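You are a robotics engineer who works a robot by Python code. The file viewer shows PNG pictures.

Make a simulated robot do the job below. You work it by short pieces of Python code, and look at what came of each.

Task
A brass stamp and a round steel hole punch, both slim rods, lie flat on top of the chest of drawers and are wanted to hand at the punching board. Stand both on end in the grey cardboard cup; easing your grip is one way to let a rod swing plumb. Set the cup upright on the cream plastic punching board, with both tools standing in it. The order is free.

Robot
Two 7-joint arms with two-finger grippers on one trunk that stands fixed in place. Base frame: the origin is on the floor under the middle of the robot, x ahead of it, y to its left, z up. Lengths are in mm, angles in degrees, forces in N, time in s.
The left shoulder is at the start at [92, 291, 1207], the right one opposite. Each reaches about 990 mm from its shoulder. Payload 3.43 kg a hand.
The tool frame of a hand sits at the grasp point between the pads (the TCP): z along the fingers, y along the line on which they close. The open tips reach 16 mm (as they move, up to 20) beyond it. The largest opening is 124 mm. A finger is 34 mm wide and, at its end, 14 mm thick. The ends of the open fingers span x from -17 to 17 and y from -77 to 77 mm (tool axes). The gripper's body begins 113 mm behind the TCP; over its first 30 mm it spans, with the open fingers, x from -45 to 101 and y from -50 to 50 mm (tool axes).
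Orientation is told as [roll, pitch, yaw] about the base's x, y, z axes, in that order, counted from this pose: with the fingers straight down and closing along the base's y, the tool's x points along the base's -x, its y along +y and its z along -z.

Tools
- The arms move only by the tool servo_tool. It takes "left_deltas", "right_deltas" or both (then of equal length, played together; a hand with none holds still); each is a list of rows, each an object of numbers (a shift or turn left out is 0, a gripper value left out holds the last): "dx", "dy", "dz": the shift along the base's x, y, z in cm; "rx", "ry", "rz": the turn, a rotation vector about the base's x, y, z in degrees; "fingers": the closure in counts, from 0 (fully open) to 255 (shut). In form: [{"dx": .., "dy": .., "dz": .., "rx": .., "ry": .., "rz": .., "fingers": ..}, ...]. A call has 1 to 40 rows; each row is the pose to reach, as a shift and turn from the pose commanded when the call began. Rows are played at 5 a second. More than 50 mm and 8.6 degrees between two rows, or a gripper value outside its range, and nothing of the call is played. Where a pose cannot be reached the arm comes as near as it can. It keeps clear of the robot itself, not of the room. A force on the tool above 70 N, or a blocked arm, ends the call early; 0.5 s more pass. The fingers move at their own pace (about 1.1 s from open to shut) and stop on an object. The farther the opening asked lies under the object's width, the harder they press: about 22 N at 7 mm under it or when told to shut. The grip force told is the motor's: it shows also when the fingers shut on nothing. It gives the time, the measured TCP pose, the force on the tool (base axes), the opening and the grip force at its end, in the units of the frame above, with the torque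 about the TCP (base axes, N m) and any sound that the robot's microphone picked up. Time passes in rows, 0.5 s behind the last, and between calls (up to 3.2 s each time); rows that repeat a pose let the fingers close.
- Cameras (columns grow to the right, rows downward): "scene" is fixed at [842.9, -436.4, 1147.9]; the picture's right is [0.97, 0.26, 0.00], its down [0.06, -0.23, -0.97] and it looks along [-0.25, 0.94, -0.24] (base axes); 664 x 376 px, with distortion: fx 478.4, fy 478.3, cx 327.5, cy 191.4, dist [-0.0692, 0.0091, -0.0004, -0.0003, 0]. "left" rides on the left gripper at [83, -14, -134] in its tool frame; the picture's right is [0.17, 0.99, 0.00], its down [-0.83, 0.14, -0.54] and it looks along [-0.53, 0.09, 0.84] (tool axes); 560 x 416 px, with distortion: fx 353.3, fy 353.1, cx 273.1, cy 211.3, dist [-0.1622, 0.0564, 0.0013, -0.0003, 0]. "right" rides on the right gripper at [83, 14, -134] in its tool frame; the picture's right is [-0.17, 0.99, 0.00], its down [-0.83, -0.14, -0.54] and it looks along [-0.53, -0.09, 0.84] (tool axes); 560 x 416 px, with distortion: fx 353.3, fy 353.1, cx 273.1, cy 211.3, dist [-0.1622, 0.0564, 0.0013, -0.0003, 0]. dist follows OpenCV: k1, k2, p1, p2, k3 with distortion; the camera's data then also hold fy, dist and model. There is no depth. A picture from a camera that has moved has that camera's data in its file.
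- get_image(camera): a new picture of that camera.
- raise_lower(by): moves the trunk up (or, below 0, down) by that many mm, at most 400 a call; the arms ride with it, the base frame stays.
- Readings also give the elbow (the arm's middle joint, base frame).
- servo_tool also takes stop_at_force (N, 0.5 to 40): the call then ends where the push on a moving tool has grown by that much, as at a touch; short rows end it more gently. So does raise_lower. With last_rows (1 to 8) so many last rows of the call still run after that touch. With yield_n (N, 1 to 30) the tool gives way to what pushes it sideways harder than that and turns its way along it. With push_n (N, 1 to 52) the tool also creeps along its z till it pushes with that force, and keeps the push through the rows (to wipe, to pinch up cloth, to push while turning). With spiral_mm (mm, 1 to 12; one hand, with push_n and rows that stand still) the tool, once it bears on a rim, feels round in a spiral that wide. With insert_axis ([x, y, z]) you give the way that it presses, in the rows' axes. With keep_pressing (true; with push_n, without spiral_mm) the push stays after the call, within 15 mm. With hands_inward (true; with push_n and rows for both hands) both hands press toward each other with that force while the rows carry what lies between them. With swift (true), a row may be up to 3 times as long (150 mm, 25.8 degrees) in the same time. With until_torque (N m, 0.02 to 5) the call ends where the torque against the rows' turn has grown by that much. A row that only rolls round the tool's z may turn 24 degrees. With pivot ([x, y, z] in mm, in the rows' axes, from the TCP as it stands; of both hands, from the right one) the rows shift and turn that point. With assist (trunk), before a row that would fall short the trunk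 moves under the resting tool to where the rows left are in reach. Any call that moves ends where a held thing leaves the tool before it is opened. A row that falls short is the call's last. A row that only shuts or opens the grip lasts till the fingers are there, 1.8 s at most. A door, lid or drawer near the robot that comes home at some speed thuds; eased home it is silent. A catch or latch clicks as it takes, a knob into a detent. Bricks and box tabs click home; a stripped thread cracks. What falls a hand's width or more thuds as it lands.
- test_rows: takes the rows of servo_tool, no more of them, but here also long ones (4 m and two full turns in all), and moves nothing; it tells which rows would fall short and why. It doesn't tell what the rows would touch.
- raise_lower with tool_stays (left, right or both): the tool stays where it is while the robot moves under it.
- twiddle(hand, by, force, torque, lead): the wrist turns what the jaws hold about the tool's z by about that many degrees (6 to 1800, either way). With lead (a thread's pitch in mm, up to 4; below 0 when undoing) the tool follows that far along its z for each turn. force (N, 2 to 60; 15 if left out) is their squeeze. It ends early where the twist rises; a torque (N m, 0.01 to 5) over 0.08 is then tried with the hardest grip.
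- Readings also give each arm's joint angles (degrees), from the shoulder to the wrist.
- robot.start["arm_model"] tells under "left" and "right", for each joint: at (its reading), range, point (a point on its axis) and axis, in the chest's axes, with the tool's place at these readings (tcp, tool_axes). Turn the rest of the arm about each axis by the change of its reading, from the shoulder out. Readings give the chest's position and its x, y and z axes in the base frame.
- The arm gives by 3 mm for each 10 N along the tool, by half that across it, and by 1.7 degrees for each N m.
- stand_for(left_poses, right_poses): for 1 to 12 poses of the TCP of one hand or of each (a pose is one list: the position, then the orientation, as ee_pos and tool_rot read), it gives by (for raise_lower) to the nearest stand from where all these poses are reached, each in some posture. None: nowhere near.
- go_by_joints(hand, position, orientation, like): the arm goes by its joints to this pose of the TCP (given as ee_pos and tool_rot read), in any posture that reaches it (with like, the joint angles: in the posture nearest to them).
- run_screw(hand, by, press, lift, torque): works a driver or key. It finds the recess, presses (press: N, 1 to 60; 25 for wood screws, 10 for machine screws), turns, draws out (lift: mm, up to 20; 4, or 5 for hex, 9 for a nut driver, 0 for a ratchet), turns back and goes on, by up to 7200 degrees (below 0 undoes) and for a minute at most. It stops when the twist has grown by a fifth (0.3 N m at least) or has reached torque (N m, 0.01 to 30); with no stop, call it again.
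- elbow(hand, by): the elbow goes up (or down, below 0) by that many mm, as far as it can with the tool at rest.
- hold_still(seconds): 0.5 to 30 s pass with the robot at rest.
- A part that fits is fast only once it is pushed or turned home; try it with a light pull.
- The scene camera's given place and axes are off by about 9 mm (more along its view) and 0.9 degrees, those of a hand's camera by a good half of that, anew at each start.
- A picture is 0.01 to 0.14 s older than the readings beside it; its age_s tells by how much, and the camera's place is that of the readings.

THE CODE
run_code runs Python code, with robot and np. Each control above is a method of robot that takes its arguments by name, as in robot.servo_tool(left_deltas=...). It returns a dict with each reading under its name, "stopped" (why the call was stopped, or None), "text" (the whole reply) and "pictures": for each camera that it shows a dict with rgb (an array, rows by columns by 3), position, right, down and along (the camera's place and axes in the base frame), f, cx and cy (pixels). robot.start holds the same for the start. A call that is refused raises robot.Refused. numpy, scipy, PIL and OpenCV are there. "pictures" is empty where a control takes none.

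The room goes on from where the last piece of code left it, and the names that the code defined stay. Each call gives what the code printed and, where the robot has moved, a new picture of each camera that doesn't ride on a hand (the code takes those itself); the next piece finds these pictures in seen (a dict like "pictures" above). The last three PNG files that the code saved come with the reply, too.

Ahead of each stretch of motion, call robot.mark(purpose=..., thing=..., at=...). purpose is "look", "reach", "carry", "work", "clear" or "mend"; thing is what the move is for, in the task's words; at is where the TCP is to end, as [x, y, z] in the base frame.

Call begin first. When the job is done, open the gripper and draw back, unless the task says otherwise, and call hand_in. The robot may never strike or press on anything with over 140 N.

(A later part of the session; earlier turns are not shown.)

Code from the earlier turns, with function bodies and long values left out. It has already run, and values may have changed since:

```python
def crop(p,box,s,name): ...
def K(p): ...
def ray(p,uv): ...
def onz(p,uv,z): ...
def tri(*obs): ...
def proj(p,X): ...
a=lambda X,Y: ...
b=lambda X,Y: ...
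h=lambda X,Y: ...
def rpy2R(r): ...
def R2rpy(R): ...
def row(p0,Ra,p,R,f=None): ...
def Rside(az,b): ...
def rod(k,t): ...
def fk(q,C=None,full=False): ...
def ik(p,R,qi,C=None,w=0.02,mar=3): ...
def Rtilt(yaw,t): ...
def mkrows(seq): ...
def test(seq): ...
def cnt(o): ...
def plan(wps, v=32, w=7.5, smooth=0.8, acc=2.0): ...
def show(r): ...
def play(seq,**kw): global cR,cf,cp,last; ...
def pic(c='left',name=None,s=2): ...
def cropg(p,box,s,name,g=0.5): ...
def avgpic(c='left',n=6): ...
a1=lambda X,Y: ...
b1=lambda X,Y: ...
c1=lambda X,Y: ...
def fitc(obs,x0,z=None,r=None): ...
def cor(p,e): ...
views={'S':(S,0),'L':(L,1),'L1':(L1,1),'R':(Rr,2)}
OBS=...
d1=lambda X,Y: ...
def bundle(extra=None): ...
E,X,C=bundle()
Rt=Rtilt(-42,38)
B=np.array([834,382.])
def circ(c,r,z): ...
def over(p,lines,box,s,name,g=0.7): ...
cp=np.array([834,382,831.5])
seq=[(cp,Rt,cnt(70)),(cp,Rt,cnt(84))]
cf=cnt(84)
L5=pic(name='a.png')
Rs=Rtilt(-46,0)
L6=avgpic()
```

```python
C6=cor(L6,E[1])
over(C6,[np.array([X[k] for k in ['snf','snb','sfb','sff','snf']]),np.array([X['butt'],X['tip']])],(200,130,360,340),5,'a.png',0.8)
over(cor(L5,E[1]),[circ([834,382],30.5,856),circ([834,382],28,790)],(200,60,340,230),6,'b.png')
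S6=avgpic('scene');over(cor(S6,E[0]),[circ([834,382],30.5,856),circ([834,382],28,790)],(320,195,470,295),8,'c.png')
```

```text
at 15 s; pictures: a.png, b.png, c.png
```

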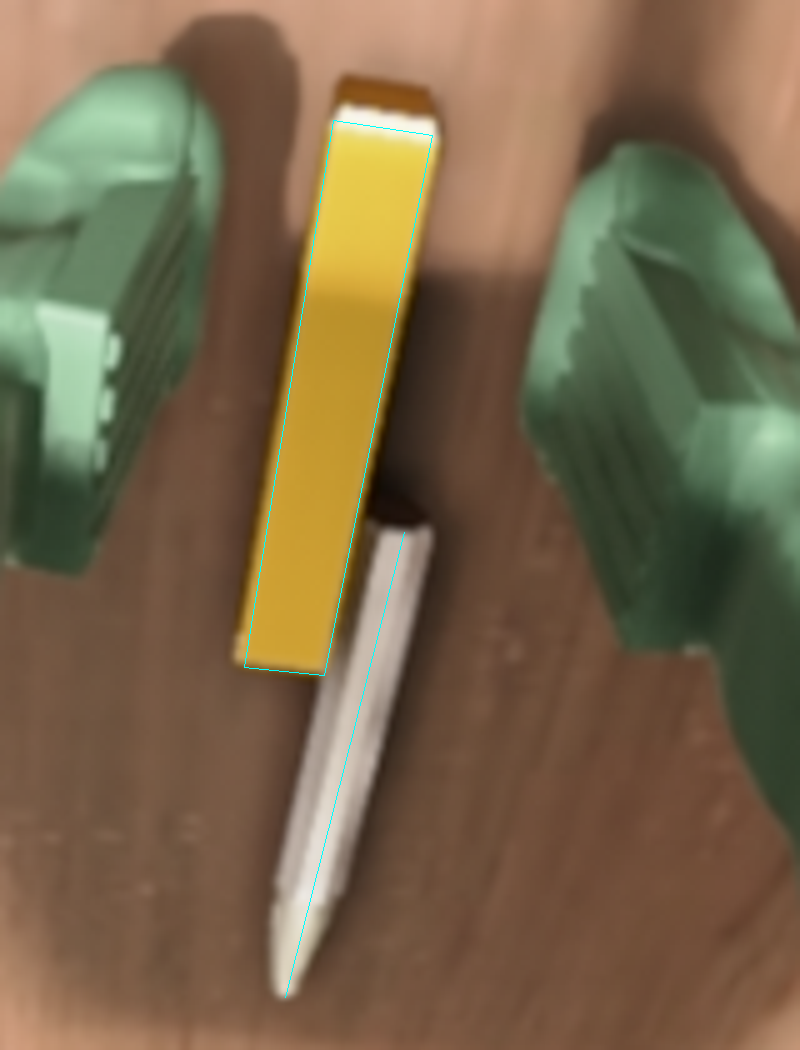

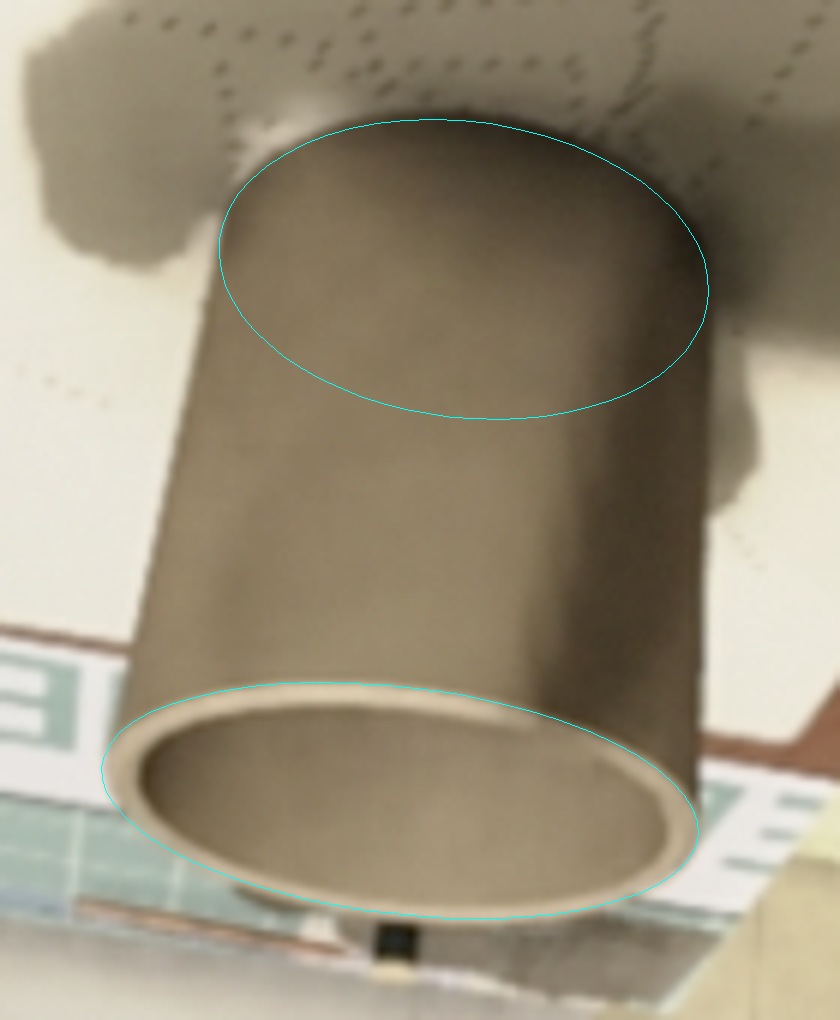

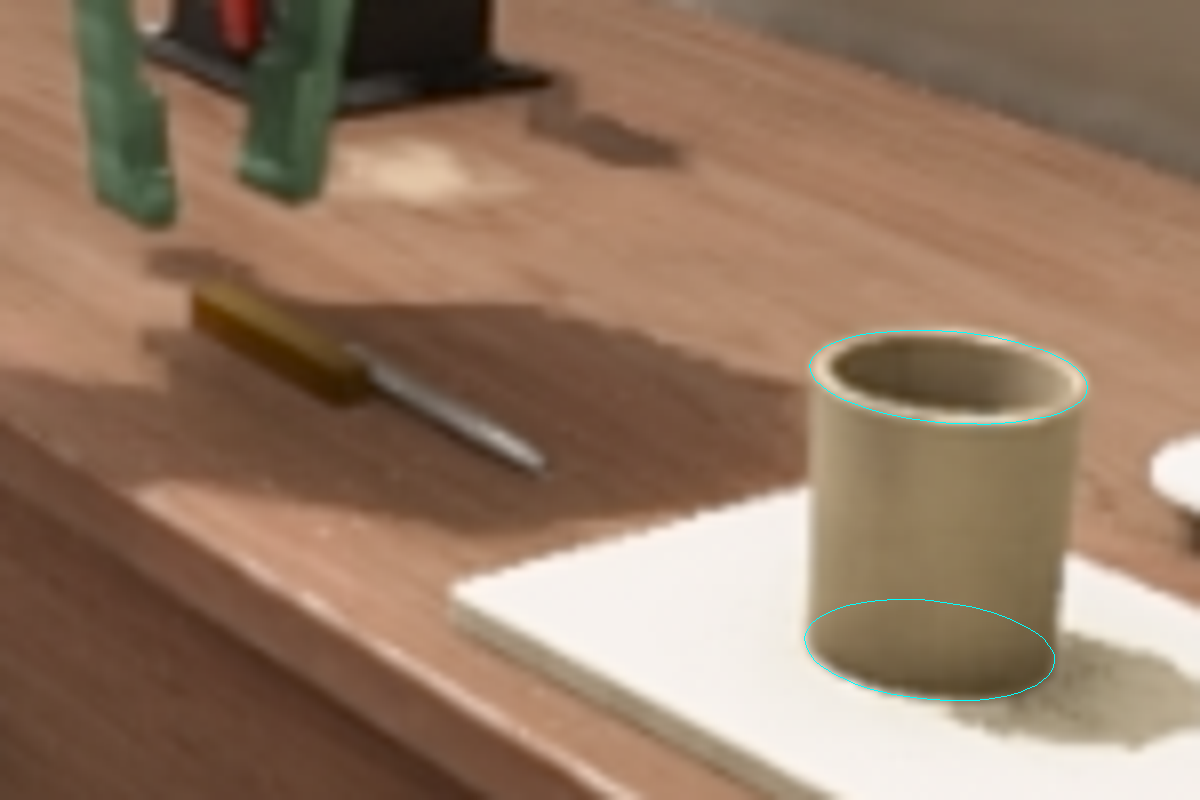

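```python
a6=lambda X,Y:(200+X/5-.5,130+Y/5-.5)
views['L6']=(L6,1)
for n,q in {'sff':(331,121),'sfb':(440,139),'snf':(234,663),'snb':(326,674),'tip':(285,996),'butt':(401,520)}.items(): OBS[n]['L6']=a6(*q)
OBS['c1']['L6']=h(329,729);OBS['c2']['L6']=h(636,748)
E,X,C=bundle()
e0=(X['sff']+X['sfb'])/2;e1=(X['snf']+X['snb'])/2;ds=e1-e0;ds[2]=0;Ls=np.linalg.norm(ds);ds/=Ls
yaw=np.degrees(np.arctan2(ds[1],ds[0]));g=e0+2.0*ds;print(Ls,yaw,g)
Rs=Rtilt(yaw,0)
play([([g[0],g[1],z],Rs,cf) for z in [830,825,820,815,810,806,803,801,799.5,798,796.5,795]],stop_at_force=2.5)
L7=avgpic();cropg(L7,(140,100,420,340),4,'b.png',0.7)
```

```text
rms 0.49932669588704187 1.7858594770828993
[[0.48, 1.96, -9.27, -0.31, 0.37, -0.14], [-1.53, 2.05, 0.68, -0.26, 0.19, -0.21], [-0.43, 0.71, -3.03, -0.19, -0.07, 0.05]] [ 12.   48.2 -19.7]
tip [733.9 485.4 783. ]
snf [668.8 528.7 789.6]
snb [677.4 536.9 789.2]
sff [614.1 585.9 788.3]
sfb [622.8 594.4 788.7]
butt [667.5 557.  782. ]
rim [581.4 626.1 844.6]
c1 [721.7 389.3 788.1]
c2 [815.1 493.3 787.4]
c3 [961.7 359.8 789.6]
c4 [869.2 255.5 789.4]
stain [364.1 820.2 780.5]
knot [845.7 602.5 776.5]
knob [681.8 384.3 654.9]
79.20929886538674 -46.39445288295599 [619.8 588.7 788.5]
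stopped stopped in row 12 (left hand): the force on the tool changed by as much as was asked; the commanded pose now lies on the row's line, as far along as the tool got {'ee_pos': [621.2, 589.9, 799.3], 'tool_rot': [-0.2, -0.1, -46.2], 'force': [-0.8, 0.2, 0.4], 'torque': [-0.05, 0.02, 0.01], 'opening': 31.3, 'gripper_force': 0.0, 'joint angles': [-35.9, 139.1, 17.3, 71.4, -35.9, 31.5, 79.7], 'elbow': [380.0, 538.2, 1283.4]} [76.2, -0.3, 1217.6]
   t: 18.2
   left joints allow a turn about the tool's z of: [260.0, -110.0]
   stopped in row 12 (left hand): the force on the tool changed by as much as was asked; the commanded pose now lies on the row's line, as far along as the tool got
cmd [621.2 589.9 799.3] [ -0.2  -0.1 -46.2] 189.19354838709677
at 18 s; pictures: scene, b.png
```

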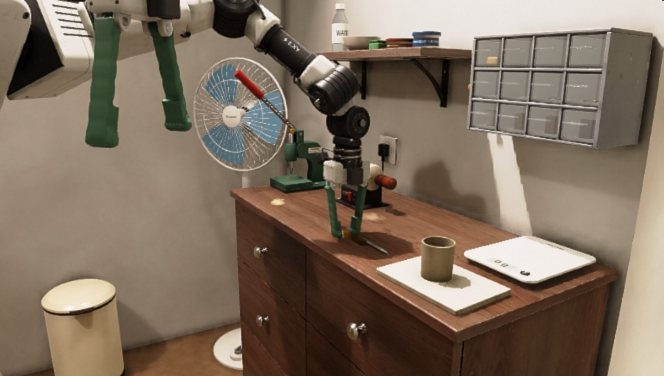

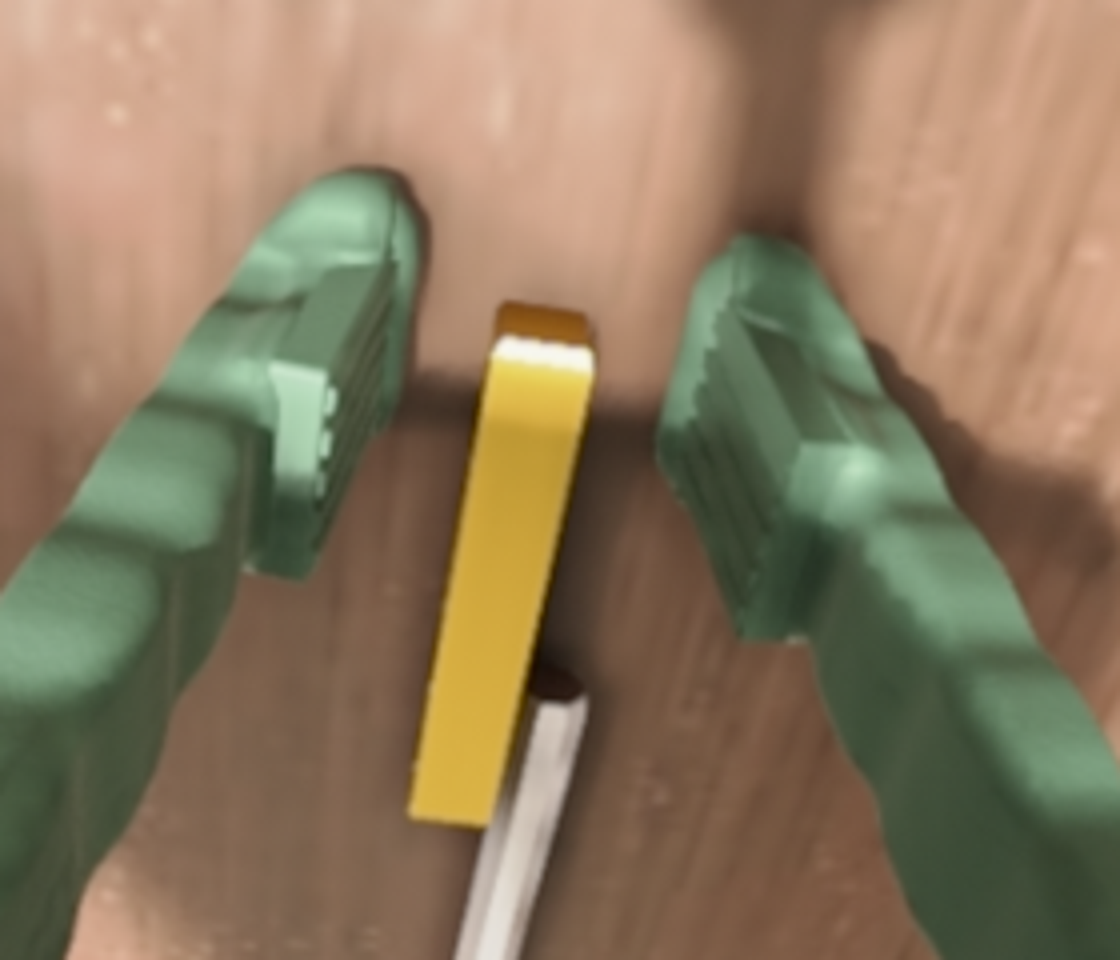

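```python
cp=np.array([620.2,589,798.5]);cR=Rs
play([(cp+[0,0,.3],cR,cnt(16)),(cp+[0,0,.3],cR,255)])
L8=avgpic();cropg(L8,(140,100,420,340),4,'b.png',0.7)
```

```text
stopped None {'ee_pos': [619.6, 588.6, 798.1], 'tool_rot': [-0.2, -0.1, -46.2], 'force': [-0.6, 0.0, 0.5], 'torque': [0.04, 0.03, 0.01], 'opening': 11.7, 'gripper_force': 21.9, 'joint angles': [-35.8, 139.1, 17.4, 71.7, -36.0, 31.2, 79.8], 'elbow': [380.1, 534.4, 1287.6]} [76.4, -0.2, 1217.6]
   t: 19.4
   left joints allow a turn about the tool's z of: [260.0, -110.0]
cmd [620.2 589.  798.8] [  0.    0.  -46.4] 255
at 19 s; pictures: scene, b.png
```

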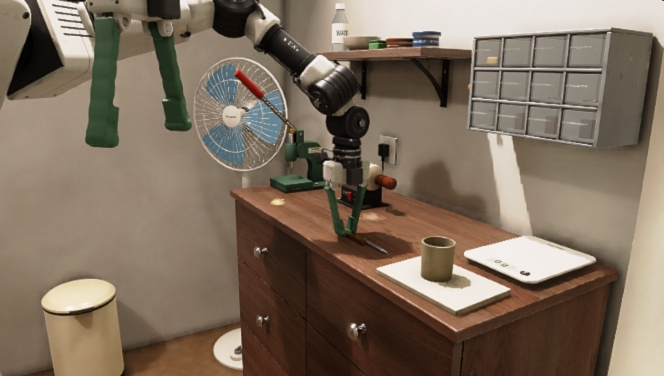

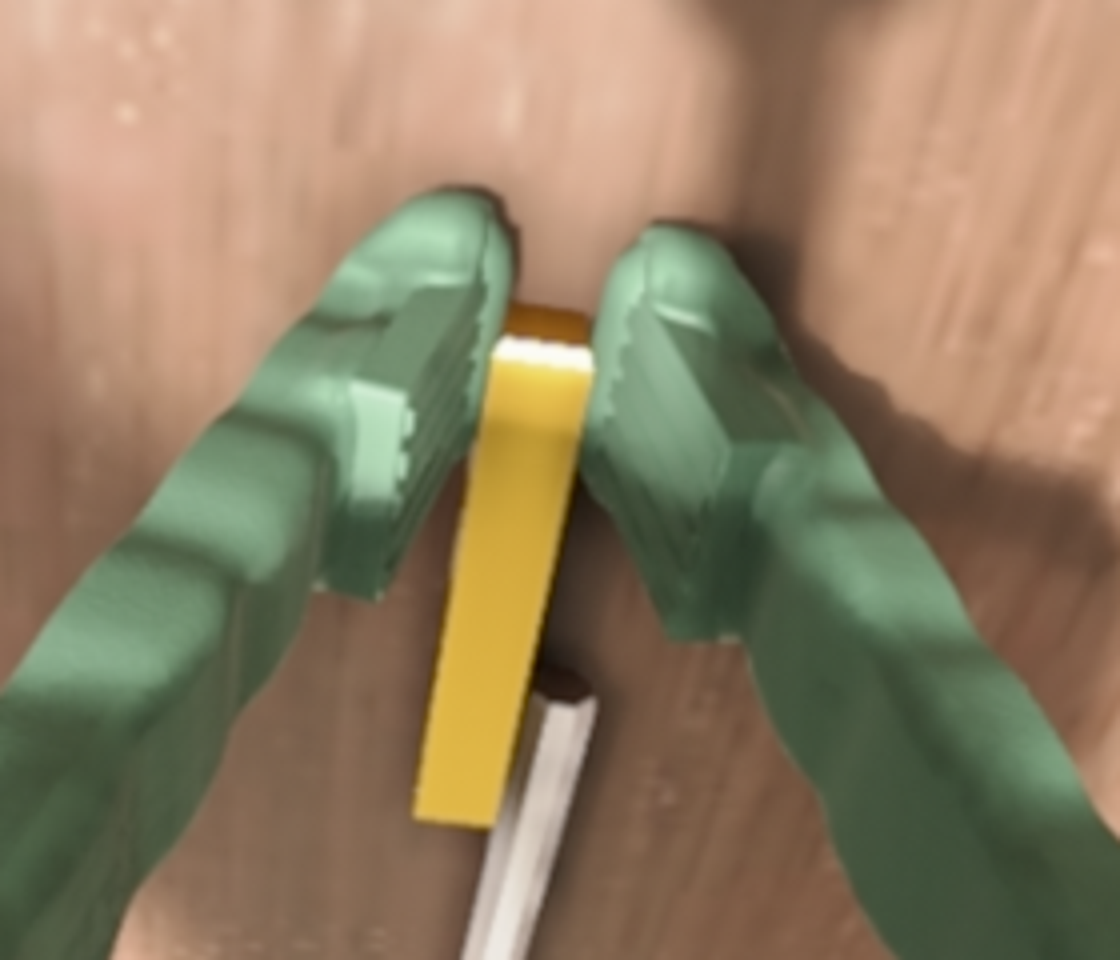

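```python
robot.mark(purpose='carry',thing='brass stamp',at=[832,382,873])
play(plan([(cp+[-1,-1,35],cR)],v=15))
L9=avgpic();cropg(L9,(140,100,420,340),4,'b.png',0.7)
S9=avgpic('scene');cropg(S9,(310,185,410,265),10,'c.png',0.7)
```

```text
stopped None {'ee_pos': [618.9, 587.5, 834.4], 'tool_rot': [-0.1, -0.1, -46.2], 'force': [-0.2, 0.5, -0.9], 'torque': [0.02, 0.01, 0.0], 'opening': 11.7, 'gripper_force': 22.0, 'joint angles': [-30.6, 138.9, 16.2, 74.2, -38.8, 32.4, 79.1], 'elbow': [369.9, 538.0, 1310.7]} [76.4, -0.1, 1217.6]
   t: 20.9
   left joints allow a turn about the tool's z of: [260.0, -110.0]
cmd [619.2 588.  833.8] [  0.    0.  -46.4] 255.0
at 21 s; pictures: scene, b.png, c.png
```

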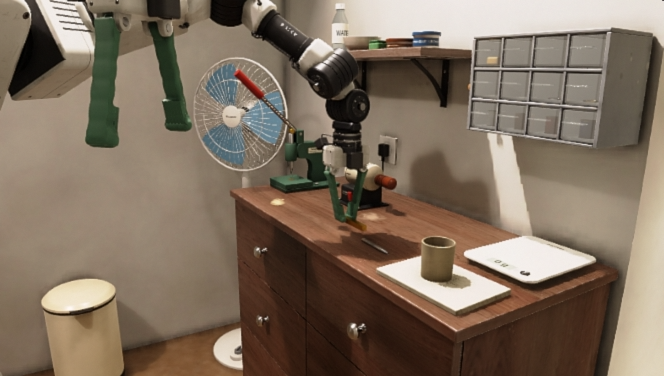

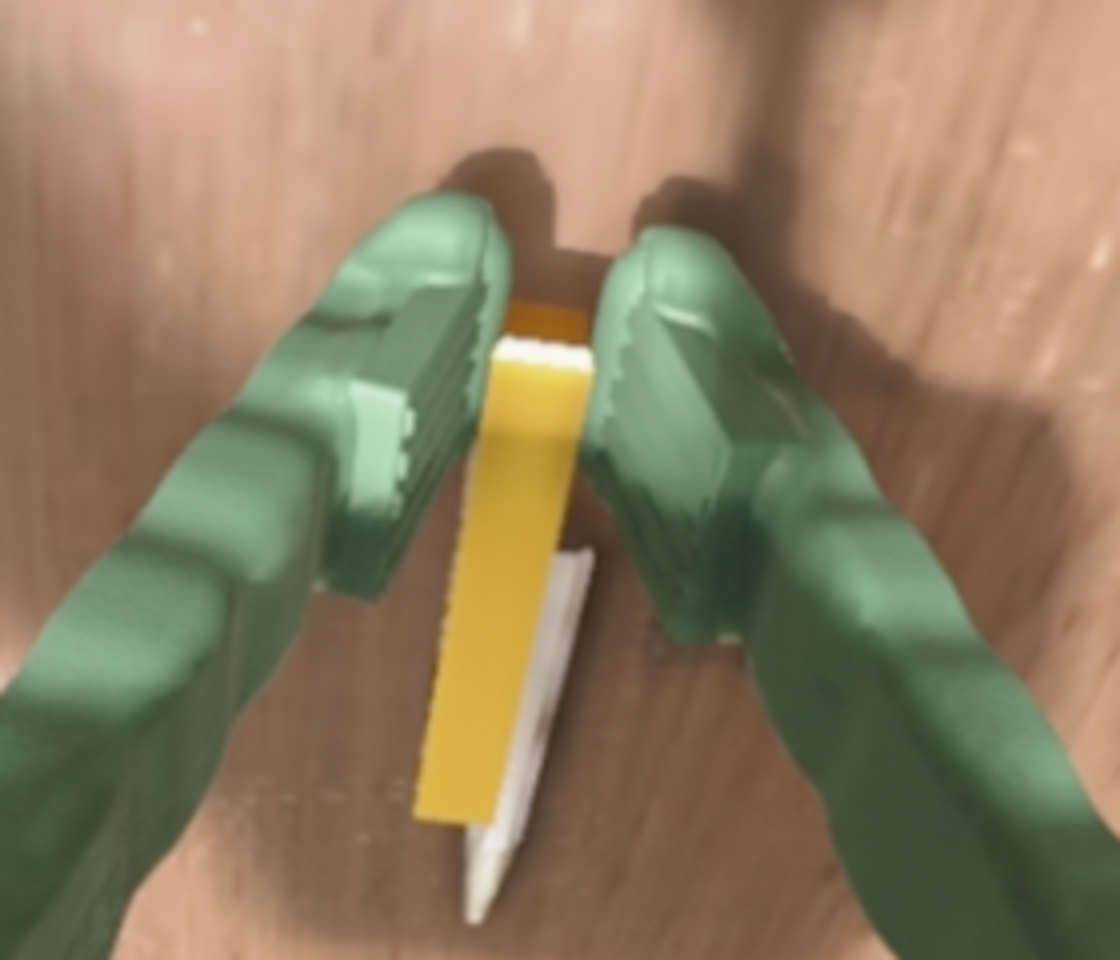

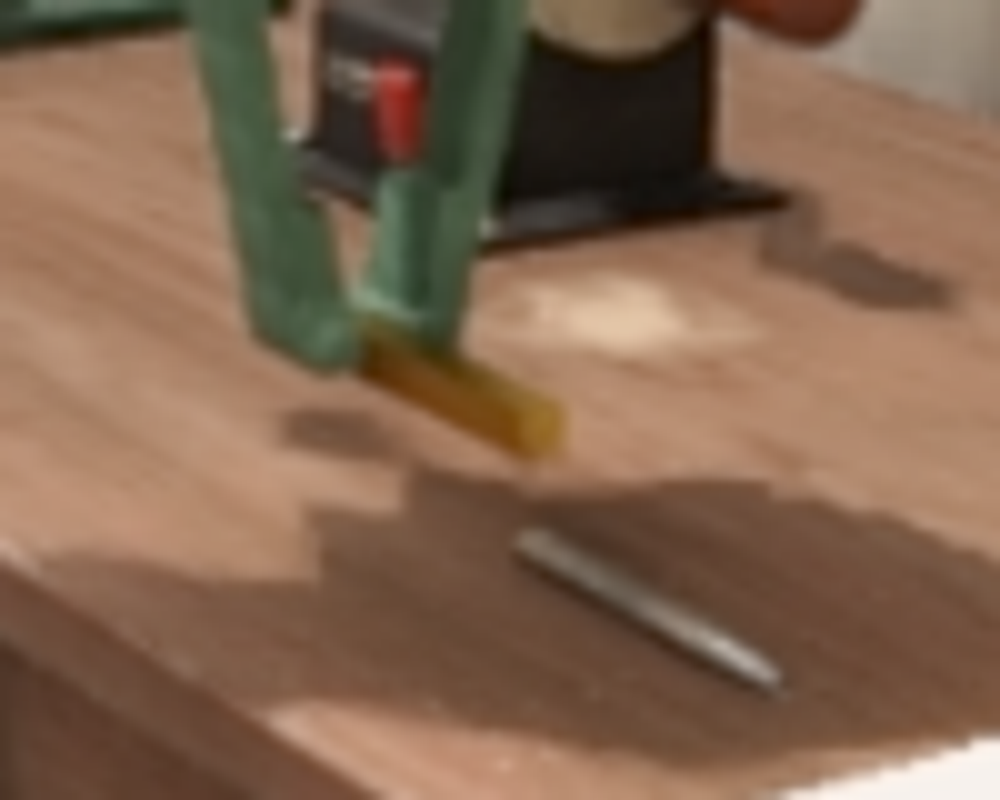

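```python
Rp=Rside(0,12)
seq=plan([([625,580,875],Rs),([838,382,962],Rp)],v=30,w=7.5)
print(len(seq));test(seq+[([840,382,872],Rp,255)])
for p,R,f in seq[::2]: print(p,'foot',p+R@[-78,0,14.5],'cam',p+R@[105,-14,-134],'wrist',p+R@[0,0,-245])
```

```text
23
every row is in reach
[620.4 586.5 840.5] foot [674.  529.9 825.9] cam [537.8 652.8 974.5] wrist [ 620.2  586.1 1085.5]
[632.  573.8 874.7] foot [682.3 514.7 858.3] cam [ 550.6  638.3 1010.3] wrist [ 625.9  560.9 1119.2]
[652.9 554.  886.4] foot [693.2 489.6 863.7] cam [ 574.1  612.9 1026.1] wrist [ 626.2  508.4 1125.6]
[674.7 533.8 895.3] foot [704.  466.8 864.6] cam [ 597.1  585.6 1038.4] wrist [ 620.6  459.3 1122.3]
[696.5 513.6 904.2] foot [715.2 447.4 864.7] cam [ 618.5  557.8 1049.6] wrist [ 611.1  418.3 1113.2]
[718.2 493.3 913.1] foot [727.5 431.4 864.4] cam [ 638.3  529.9 1059.5] wrist [ 600.   386.7 1099.3]
[740.  473.1 922. ] foot [741.5 418.4 864.5] cam [ 656.6  502.5 1068.1] wrist [ 589.3  365.4 1082.3]
[761.8 452.8 930.9] foot [757.8 408.1 865.5] cam [ 673.7  476.1 1075.4] wrist [ 581.1  354.3 1063.8]
[783.6 432.6 939.8] foot [776.6 399.7 867.9] cam [ 689.9  451.  1081.4] wrist [ 577.5  352.8 1045.6]
[805.3 412.4 948.7] foot [798.3 392.5 872.2] cam [ 705.5  427.6 1086.4] wrist [ 580.1  359.8 1029.5]
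[827.1 392.1 957.6] foot [822.7 385.6 878.6] cam [ 720.9  406.  1090.6] wrist [ 590.2  373.4 1017.2]
[838. 382. 962.] foot [836.  382.  882.7] cam [ 728.8  396.  1092.6] wrist [ 598.4  382.  1012.9]
at 21 s; pictures: scene
```

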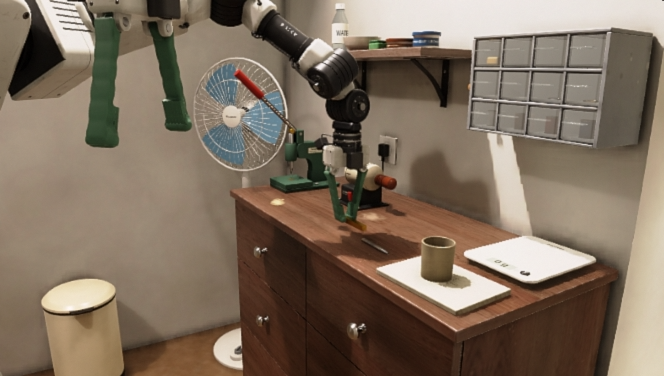

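```python
seq=plan([([632,573,895],Rs),([838,382,964],Rp)],v=30,w=7.5)
play(seq)
L10=avgpic();cropg(L10,(0,0,560,416),2,'b.png',0.7)
def tool(r=None):
    r=r or last;return np.array(r['left_ee_pos']),rpy2R(r['left_tool_rot'])
p,R=tool()
S10=avgpic('scene');over(cor(S10,E[0]),[circ(B,30.5,856),np.array([p+R@[2.5,0,14.5],p+R@[-77.5,0,14.5]])],(370,150,490,295),7,'c.png')
```

```text
stopped None {'ee_pos': [839.2, 381.6, 965.4], 'tool_rot': [-0.2, 78.0, 179.7], 'force': [-0.8, -0.2, 0.6], 'torque': [-0.03, -0.01, 0.04], 'opening': 11.7, 'gripper_force': 21.9, 'joint angles': [-44.4, 137.8, 33.2, 93.4, 23.5, -45.3, -67.1], 'elbow': [386.0, 539.5, 1249.0]} [74.0, -0.6, 1219.3]
   t: 26.1
   left joints allow a turn about the tool's z of: [120.0, -260.0]
cmd [838. 382. 964.] [ -0.  78. 180.] 255.0
at 26 s; pictures: scene, b.png, c.png
```

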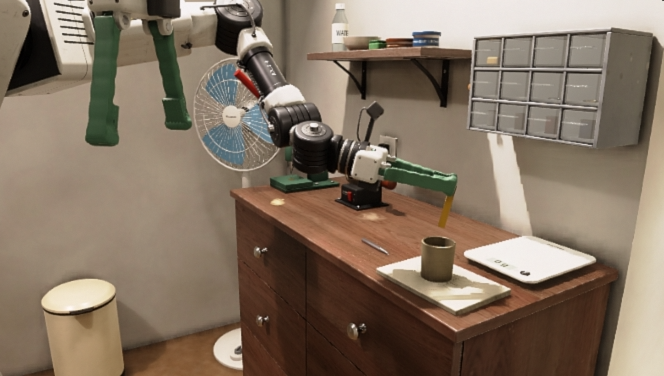

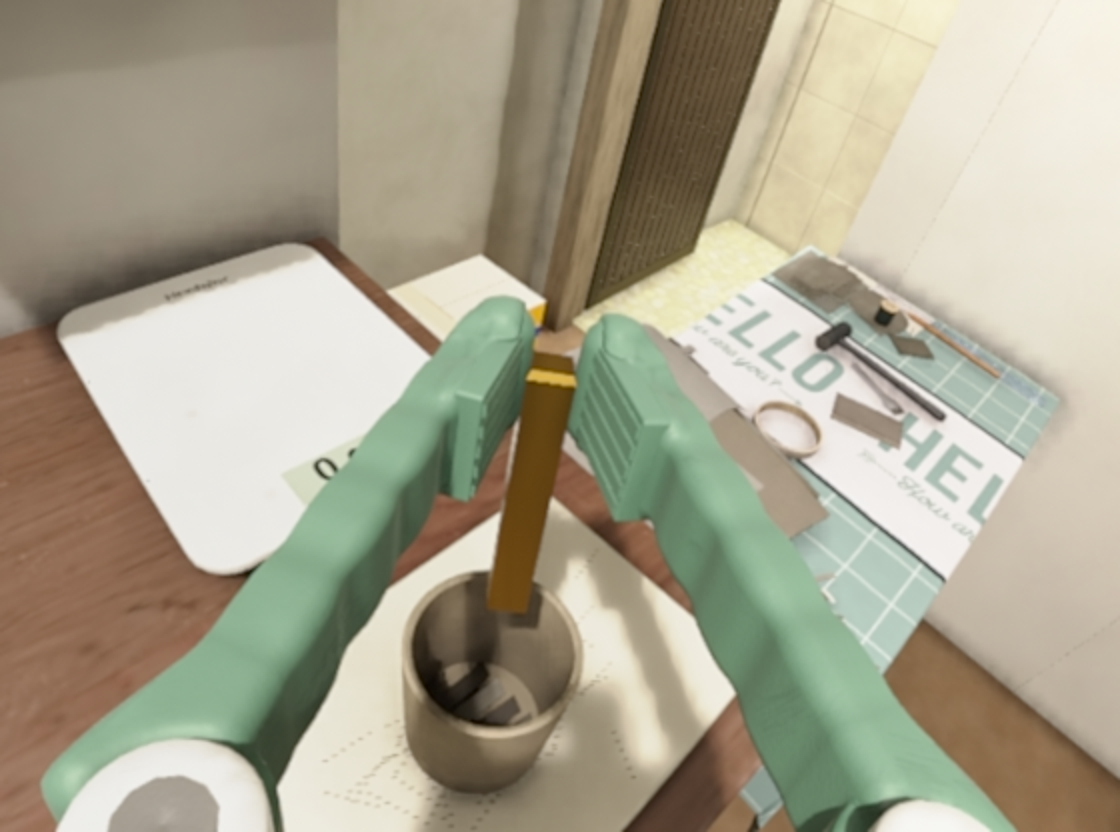

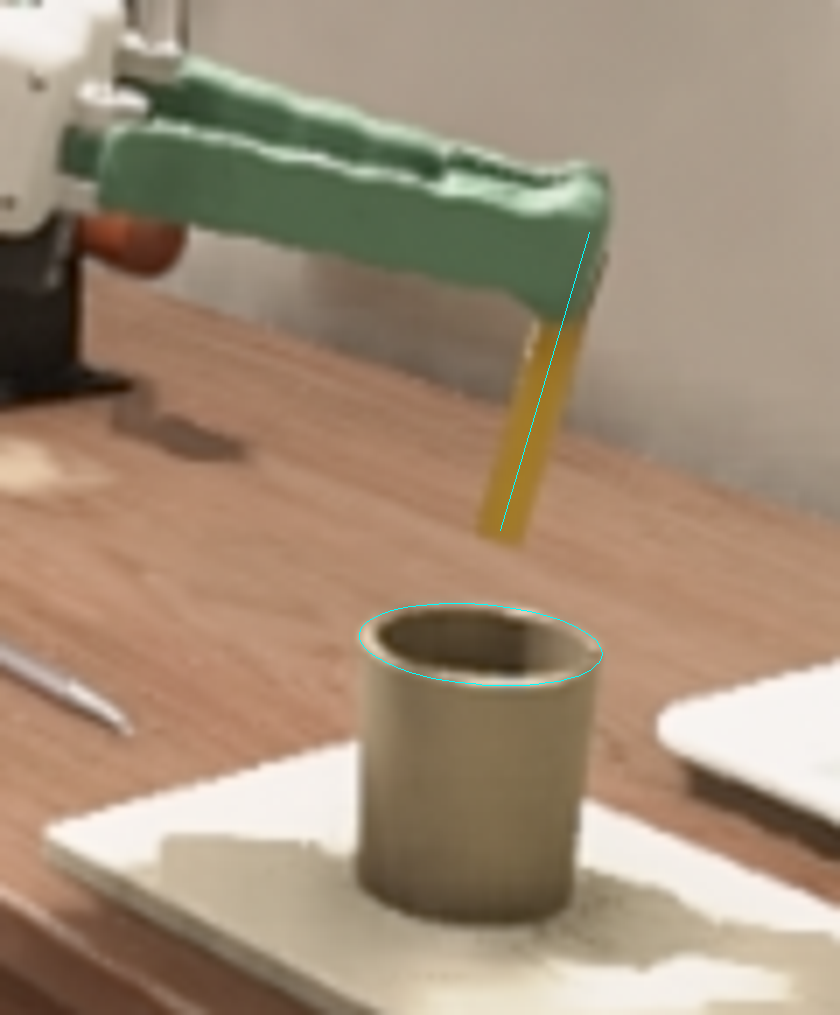

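```python
over(cor(L10,E[1]),[circ(B,30.5,856),circ(B,25,793)],(190,270,310,405),8,'a.png',0.6)
play(plan([([838.5,382,886],Rp)],v=16))
L11=avgpic();over(cor(L11,E[1]),[circ(B,30.5,856)],(180,130,360,340),5,'b.png',0.6)
p,R=tool()
S11=avgpic('scene');over(cor(S11,E[0]),[np.array([p+R@[2.5,0,14.5],p+R@[-77.5,0,14.5]])],(280,150,490,295),6,'c.png')
```

```text
stopped None {'ee_pos': [837.5, 380.7, 884.9], 'tool_rot': [0.0, 78.0, 180.0], 'force': [0.0, -0.1, -0.9], 'torque': [0.01, -0.01, -0.01], 'opening': 11.7, 'gripper_force': 22.3, 'joint angles': [-54.4, 142.7, 30.7, 85.0, 32.7, -46.0, -67.3], 'elbow': [408.9, 509.9, 1196.5]} [74.3, -0.7, 1219.0]
   t: 27.9
   left joints allow a turn about the tool's z of: [110.0, -250.0]
cmd [838.5 382.  886. ] [  0.  78. 180.] 255.0
at 28 s; pictures: scene, a.png, b.png, c.png
```

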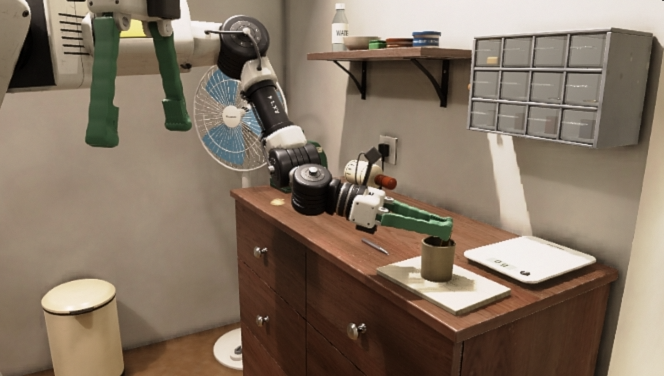

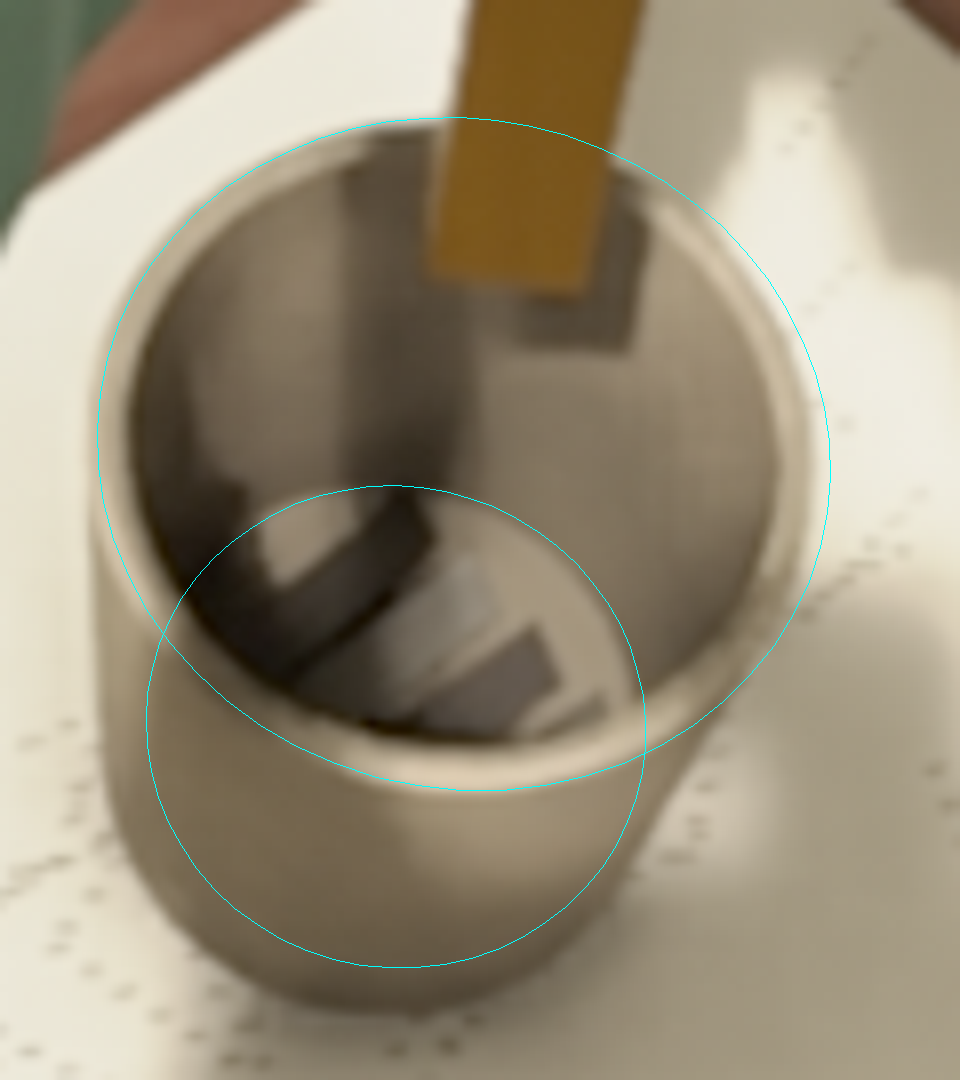

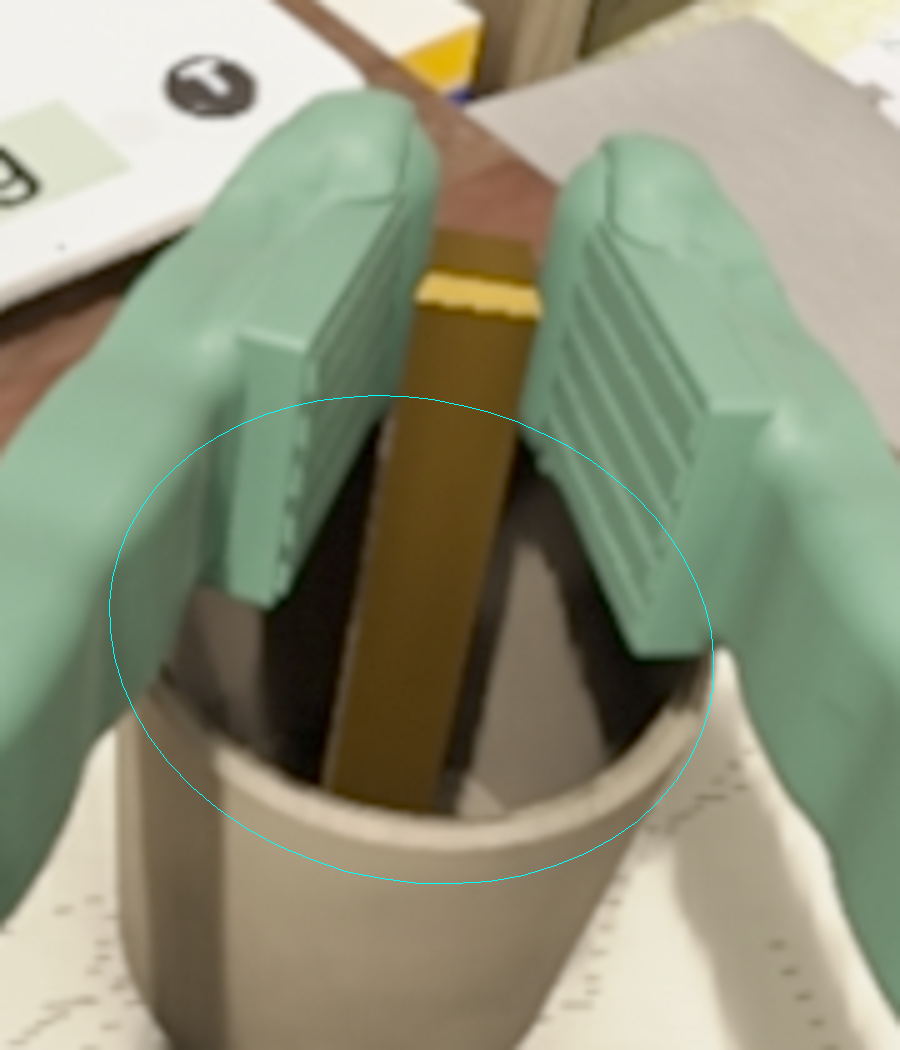

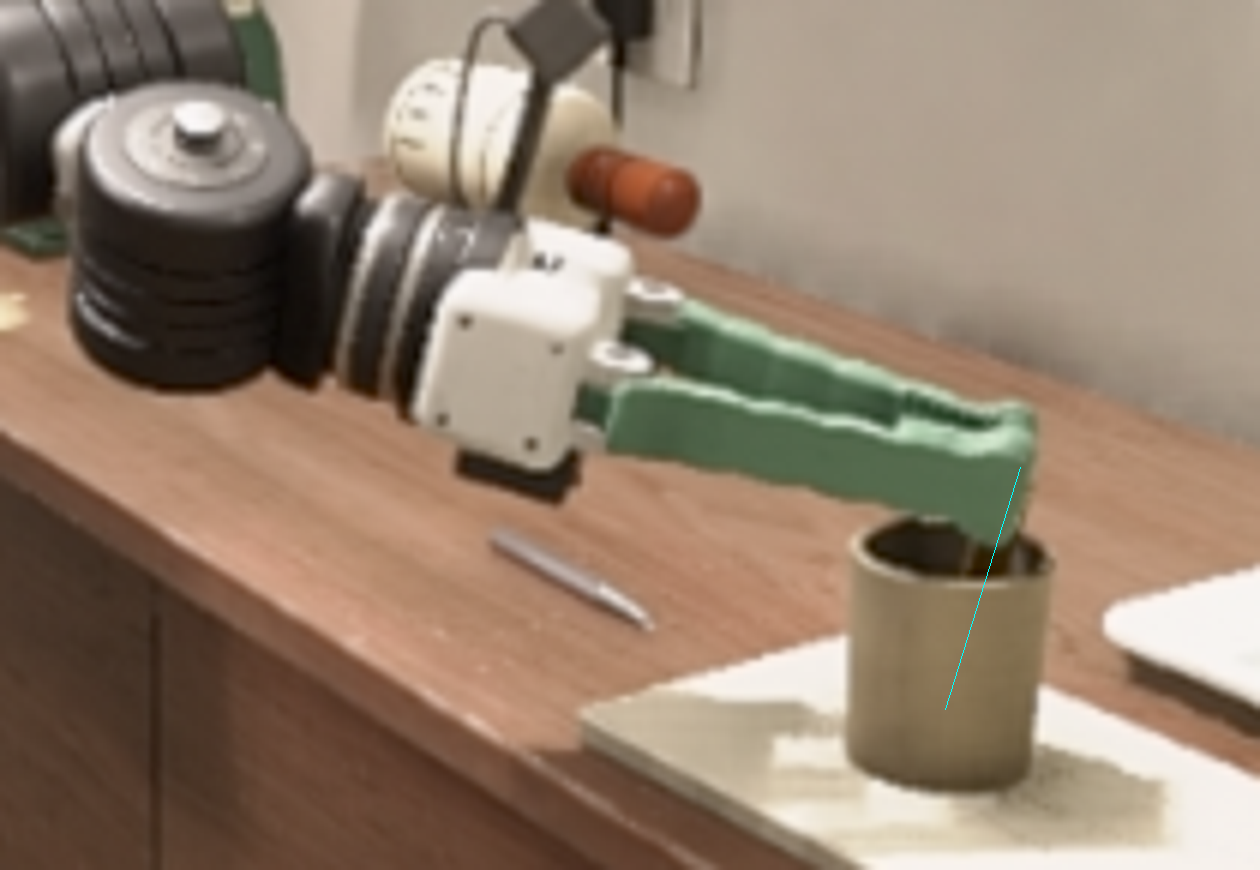

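```python
a10=lambda X,Y:(190+X/8-.5,270+Y/8-.5)
a11=lambda X,Y:(180+X/5-.5,130+Y/5-.5)
r10=[a10(90,420),a10(400,124),a10(812,460),a10(480,792),a10(200,200),a10(720,250),a10(715,700),a10(170,640)]
r11=[a11(440,849),a11(220,778),a11(600,815),a11(690,730),a11(135,690)]
print(fitc([(cor(L10,E[1]),r10)],[834,382,856,30.5],z=856),fitc([(cor(L11,E[1]),r11)],[834,382,856,30.5],z=856,r=30.4),fitc([(cor(L10,E[1]),r10),(cor(L11,E[1]),r11)],[834,382,856,30.5]))
print(L11['position'],p+R@[83,-14,-134],cp+cR@[83,-14,-134])
over(cor(S11,E[0]),[circ(B,30.5,856),circ(B,28,790),np.array([p+R@v for v in [[17,-13,20],[-17,-13,20],[-17,-13,5]]])],(405,205,470,290),12,'c.png')
```

```text
(array([833.7, 383. , 856. ,  30.1]), np.float64(0.3692292283397618)) (array([837.1, 382.3, 856. ,  30.5]), np.float64(0.3130081621342829)) (array([826.1, 384. , 870.7,  28. ]), np.float64(0.28203716971712295))
[724.2 395.4 996.3] [723.7 394.7 993.9] [724.7 396.  995. ]
at 28 s; pictures: c.png
```

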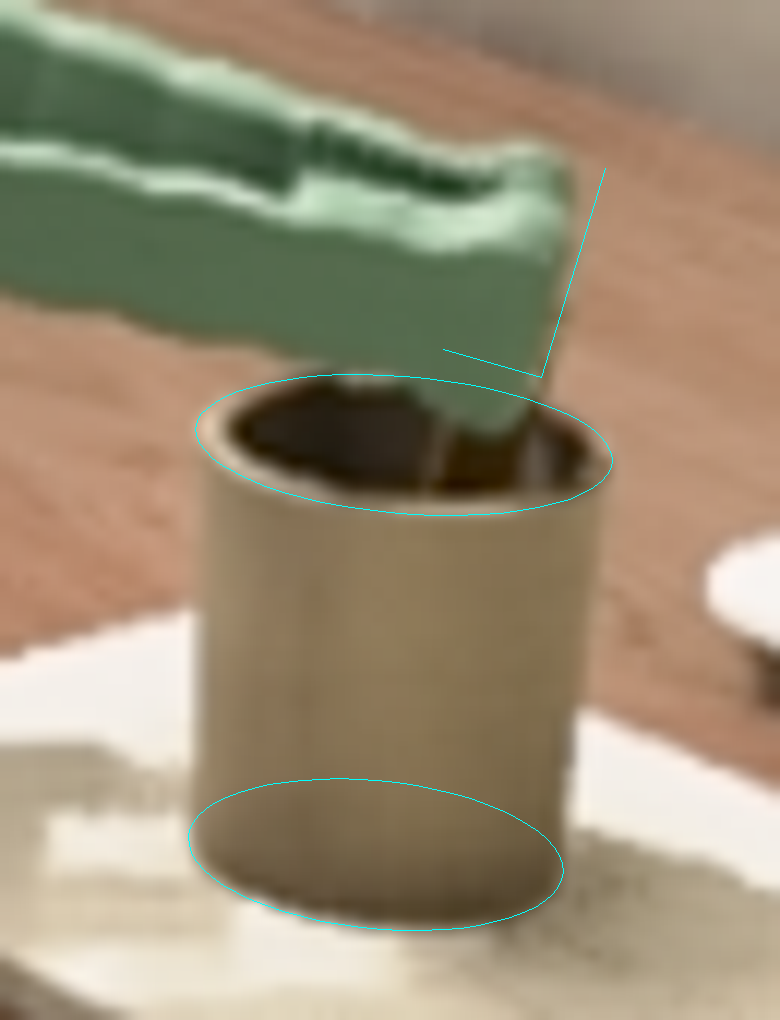

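```python
play([([x,382.3,z],Rp,255) for x,z in [(839.3,884),(840,882),(840.5,880),(840.5,878.5),(840.5,877)]],stop_at_force=1.8)
L12=avgpic();over(cor(L12,E[1]),[],(180,130,360,340),5,'b.png',0.6)
p,R=tool()
S12=avgpic('scene');over(cor(S12,E[0]),[circ(B,30.5,856),circ(B,28,790),np.array([p+R@v for v in [[17,13,20],[-17,13,20],[-17,13,5]]])],(405,205,470,290),12,'c.png')
```

```text
stopped None {'ee_pos': [840.8, 382.1, 877.3], 'tool_rot': [0.2, 78.1, -179.8], 'force': [-1.0, -0.4, 0.7], 'torque': [0.0, -0.01, 0.01], 'opening': 11.7, 'gripper_force': 22.0, 'joint angles': [-55.8, 143.4, 30.7, 83.2, 33.0, -45.7, -66.7], 'elbow': [409.8, 509.8, 1189.2]} [74.4, -0.6, 1219.0]
   t: 29.1
   left joints allow a turn about the tool's z of: [110.0, -250.0]
cmd [840.5 382.3 877. ] [  0.  78. 180.] 255
at 29 s; pictures: scene, b.png, c.png
```

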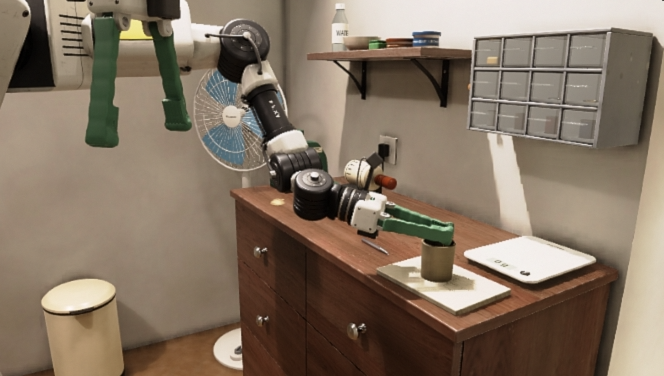

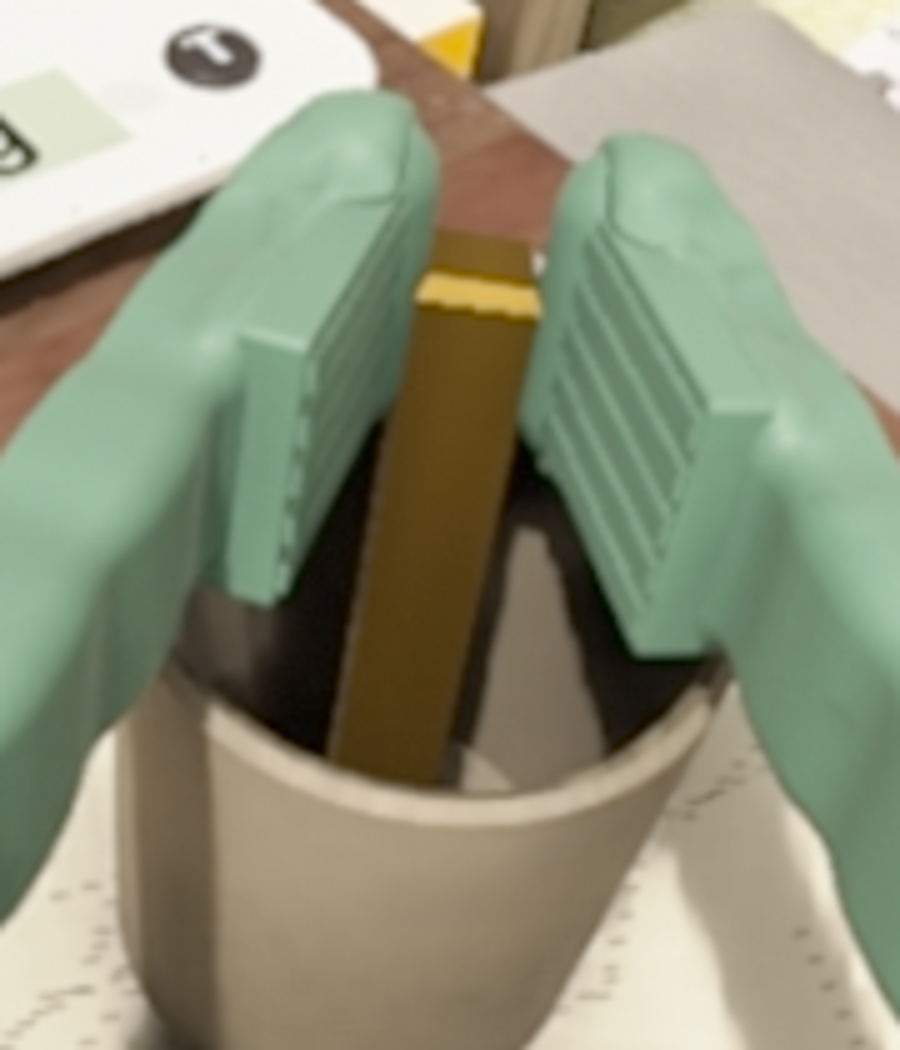

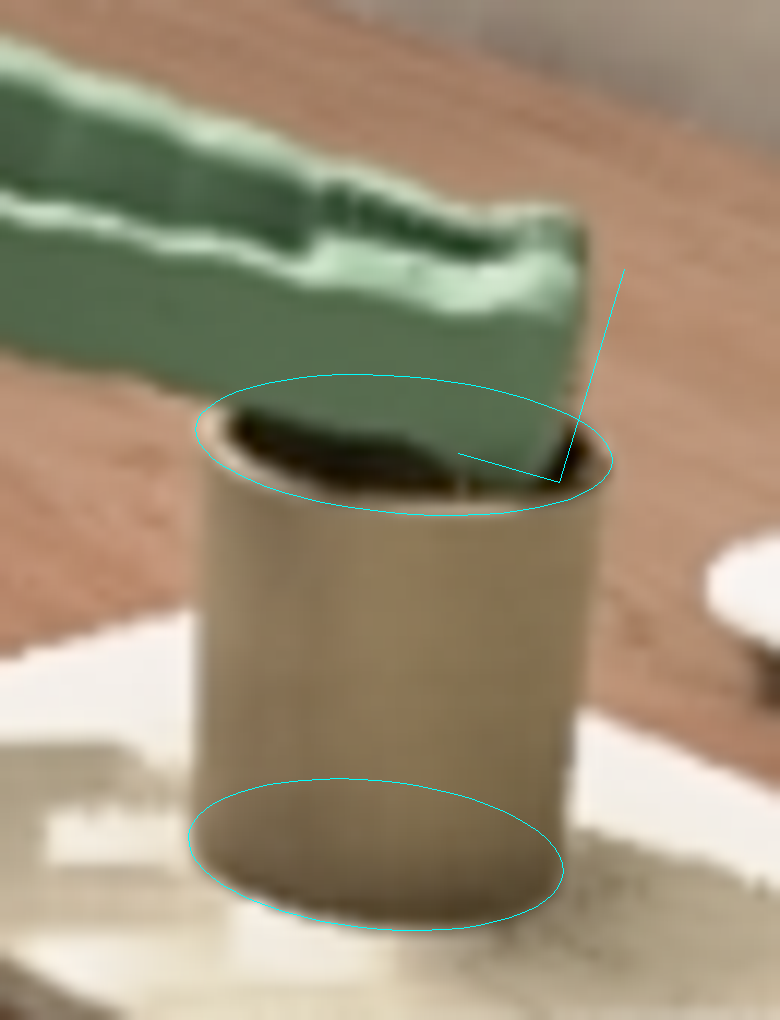

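```python
robot.mark(purpose='clear',thing='brass stamp',at=[820,385,915])
play([(cp,cR,cnt(15)),(cp+[0,0,1],cR,cnt(20)),(cp+[0,0,2],cR,cnt(26))])
L13=avgpic();over(cor(L13,E[1]),[],(180,130,360,340),5,'b.png',0.6)
S13=avgpic('scene');over(cor(S13,E[0]),[circ(B,30.5,856),circ(B,28,790)],(405,205,470,290),12,'c.png')
```

```text
stopped None {'ee_pos': [840.0, 381.2, 878.7], 'tool_rot': [0.1, 78.2, -180.1], 'force': [-0.4, 0.4, 1.0], 'torque': [0.02, -0.01, -0.01], 'opening': 26.2, 'gripper_force': 0.0, 'joint angles': [-55.6, 143.4, 30.7, 83.3, 32.9, -45.7, -66.7], 'elbow': [411.0, 507.8, 1187.6]} [74.3, -0.7, 1219.0]
   t: 30.3
   left joints allow a turn about the tool's z of: [110.0, -250.0]
cmd [840.5 382.3 879. ] [  0.  78. 180.] 201.53225806451613
at 30 s; pictures: scene, b.png, c.png
```

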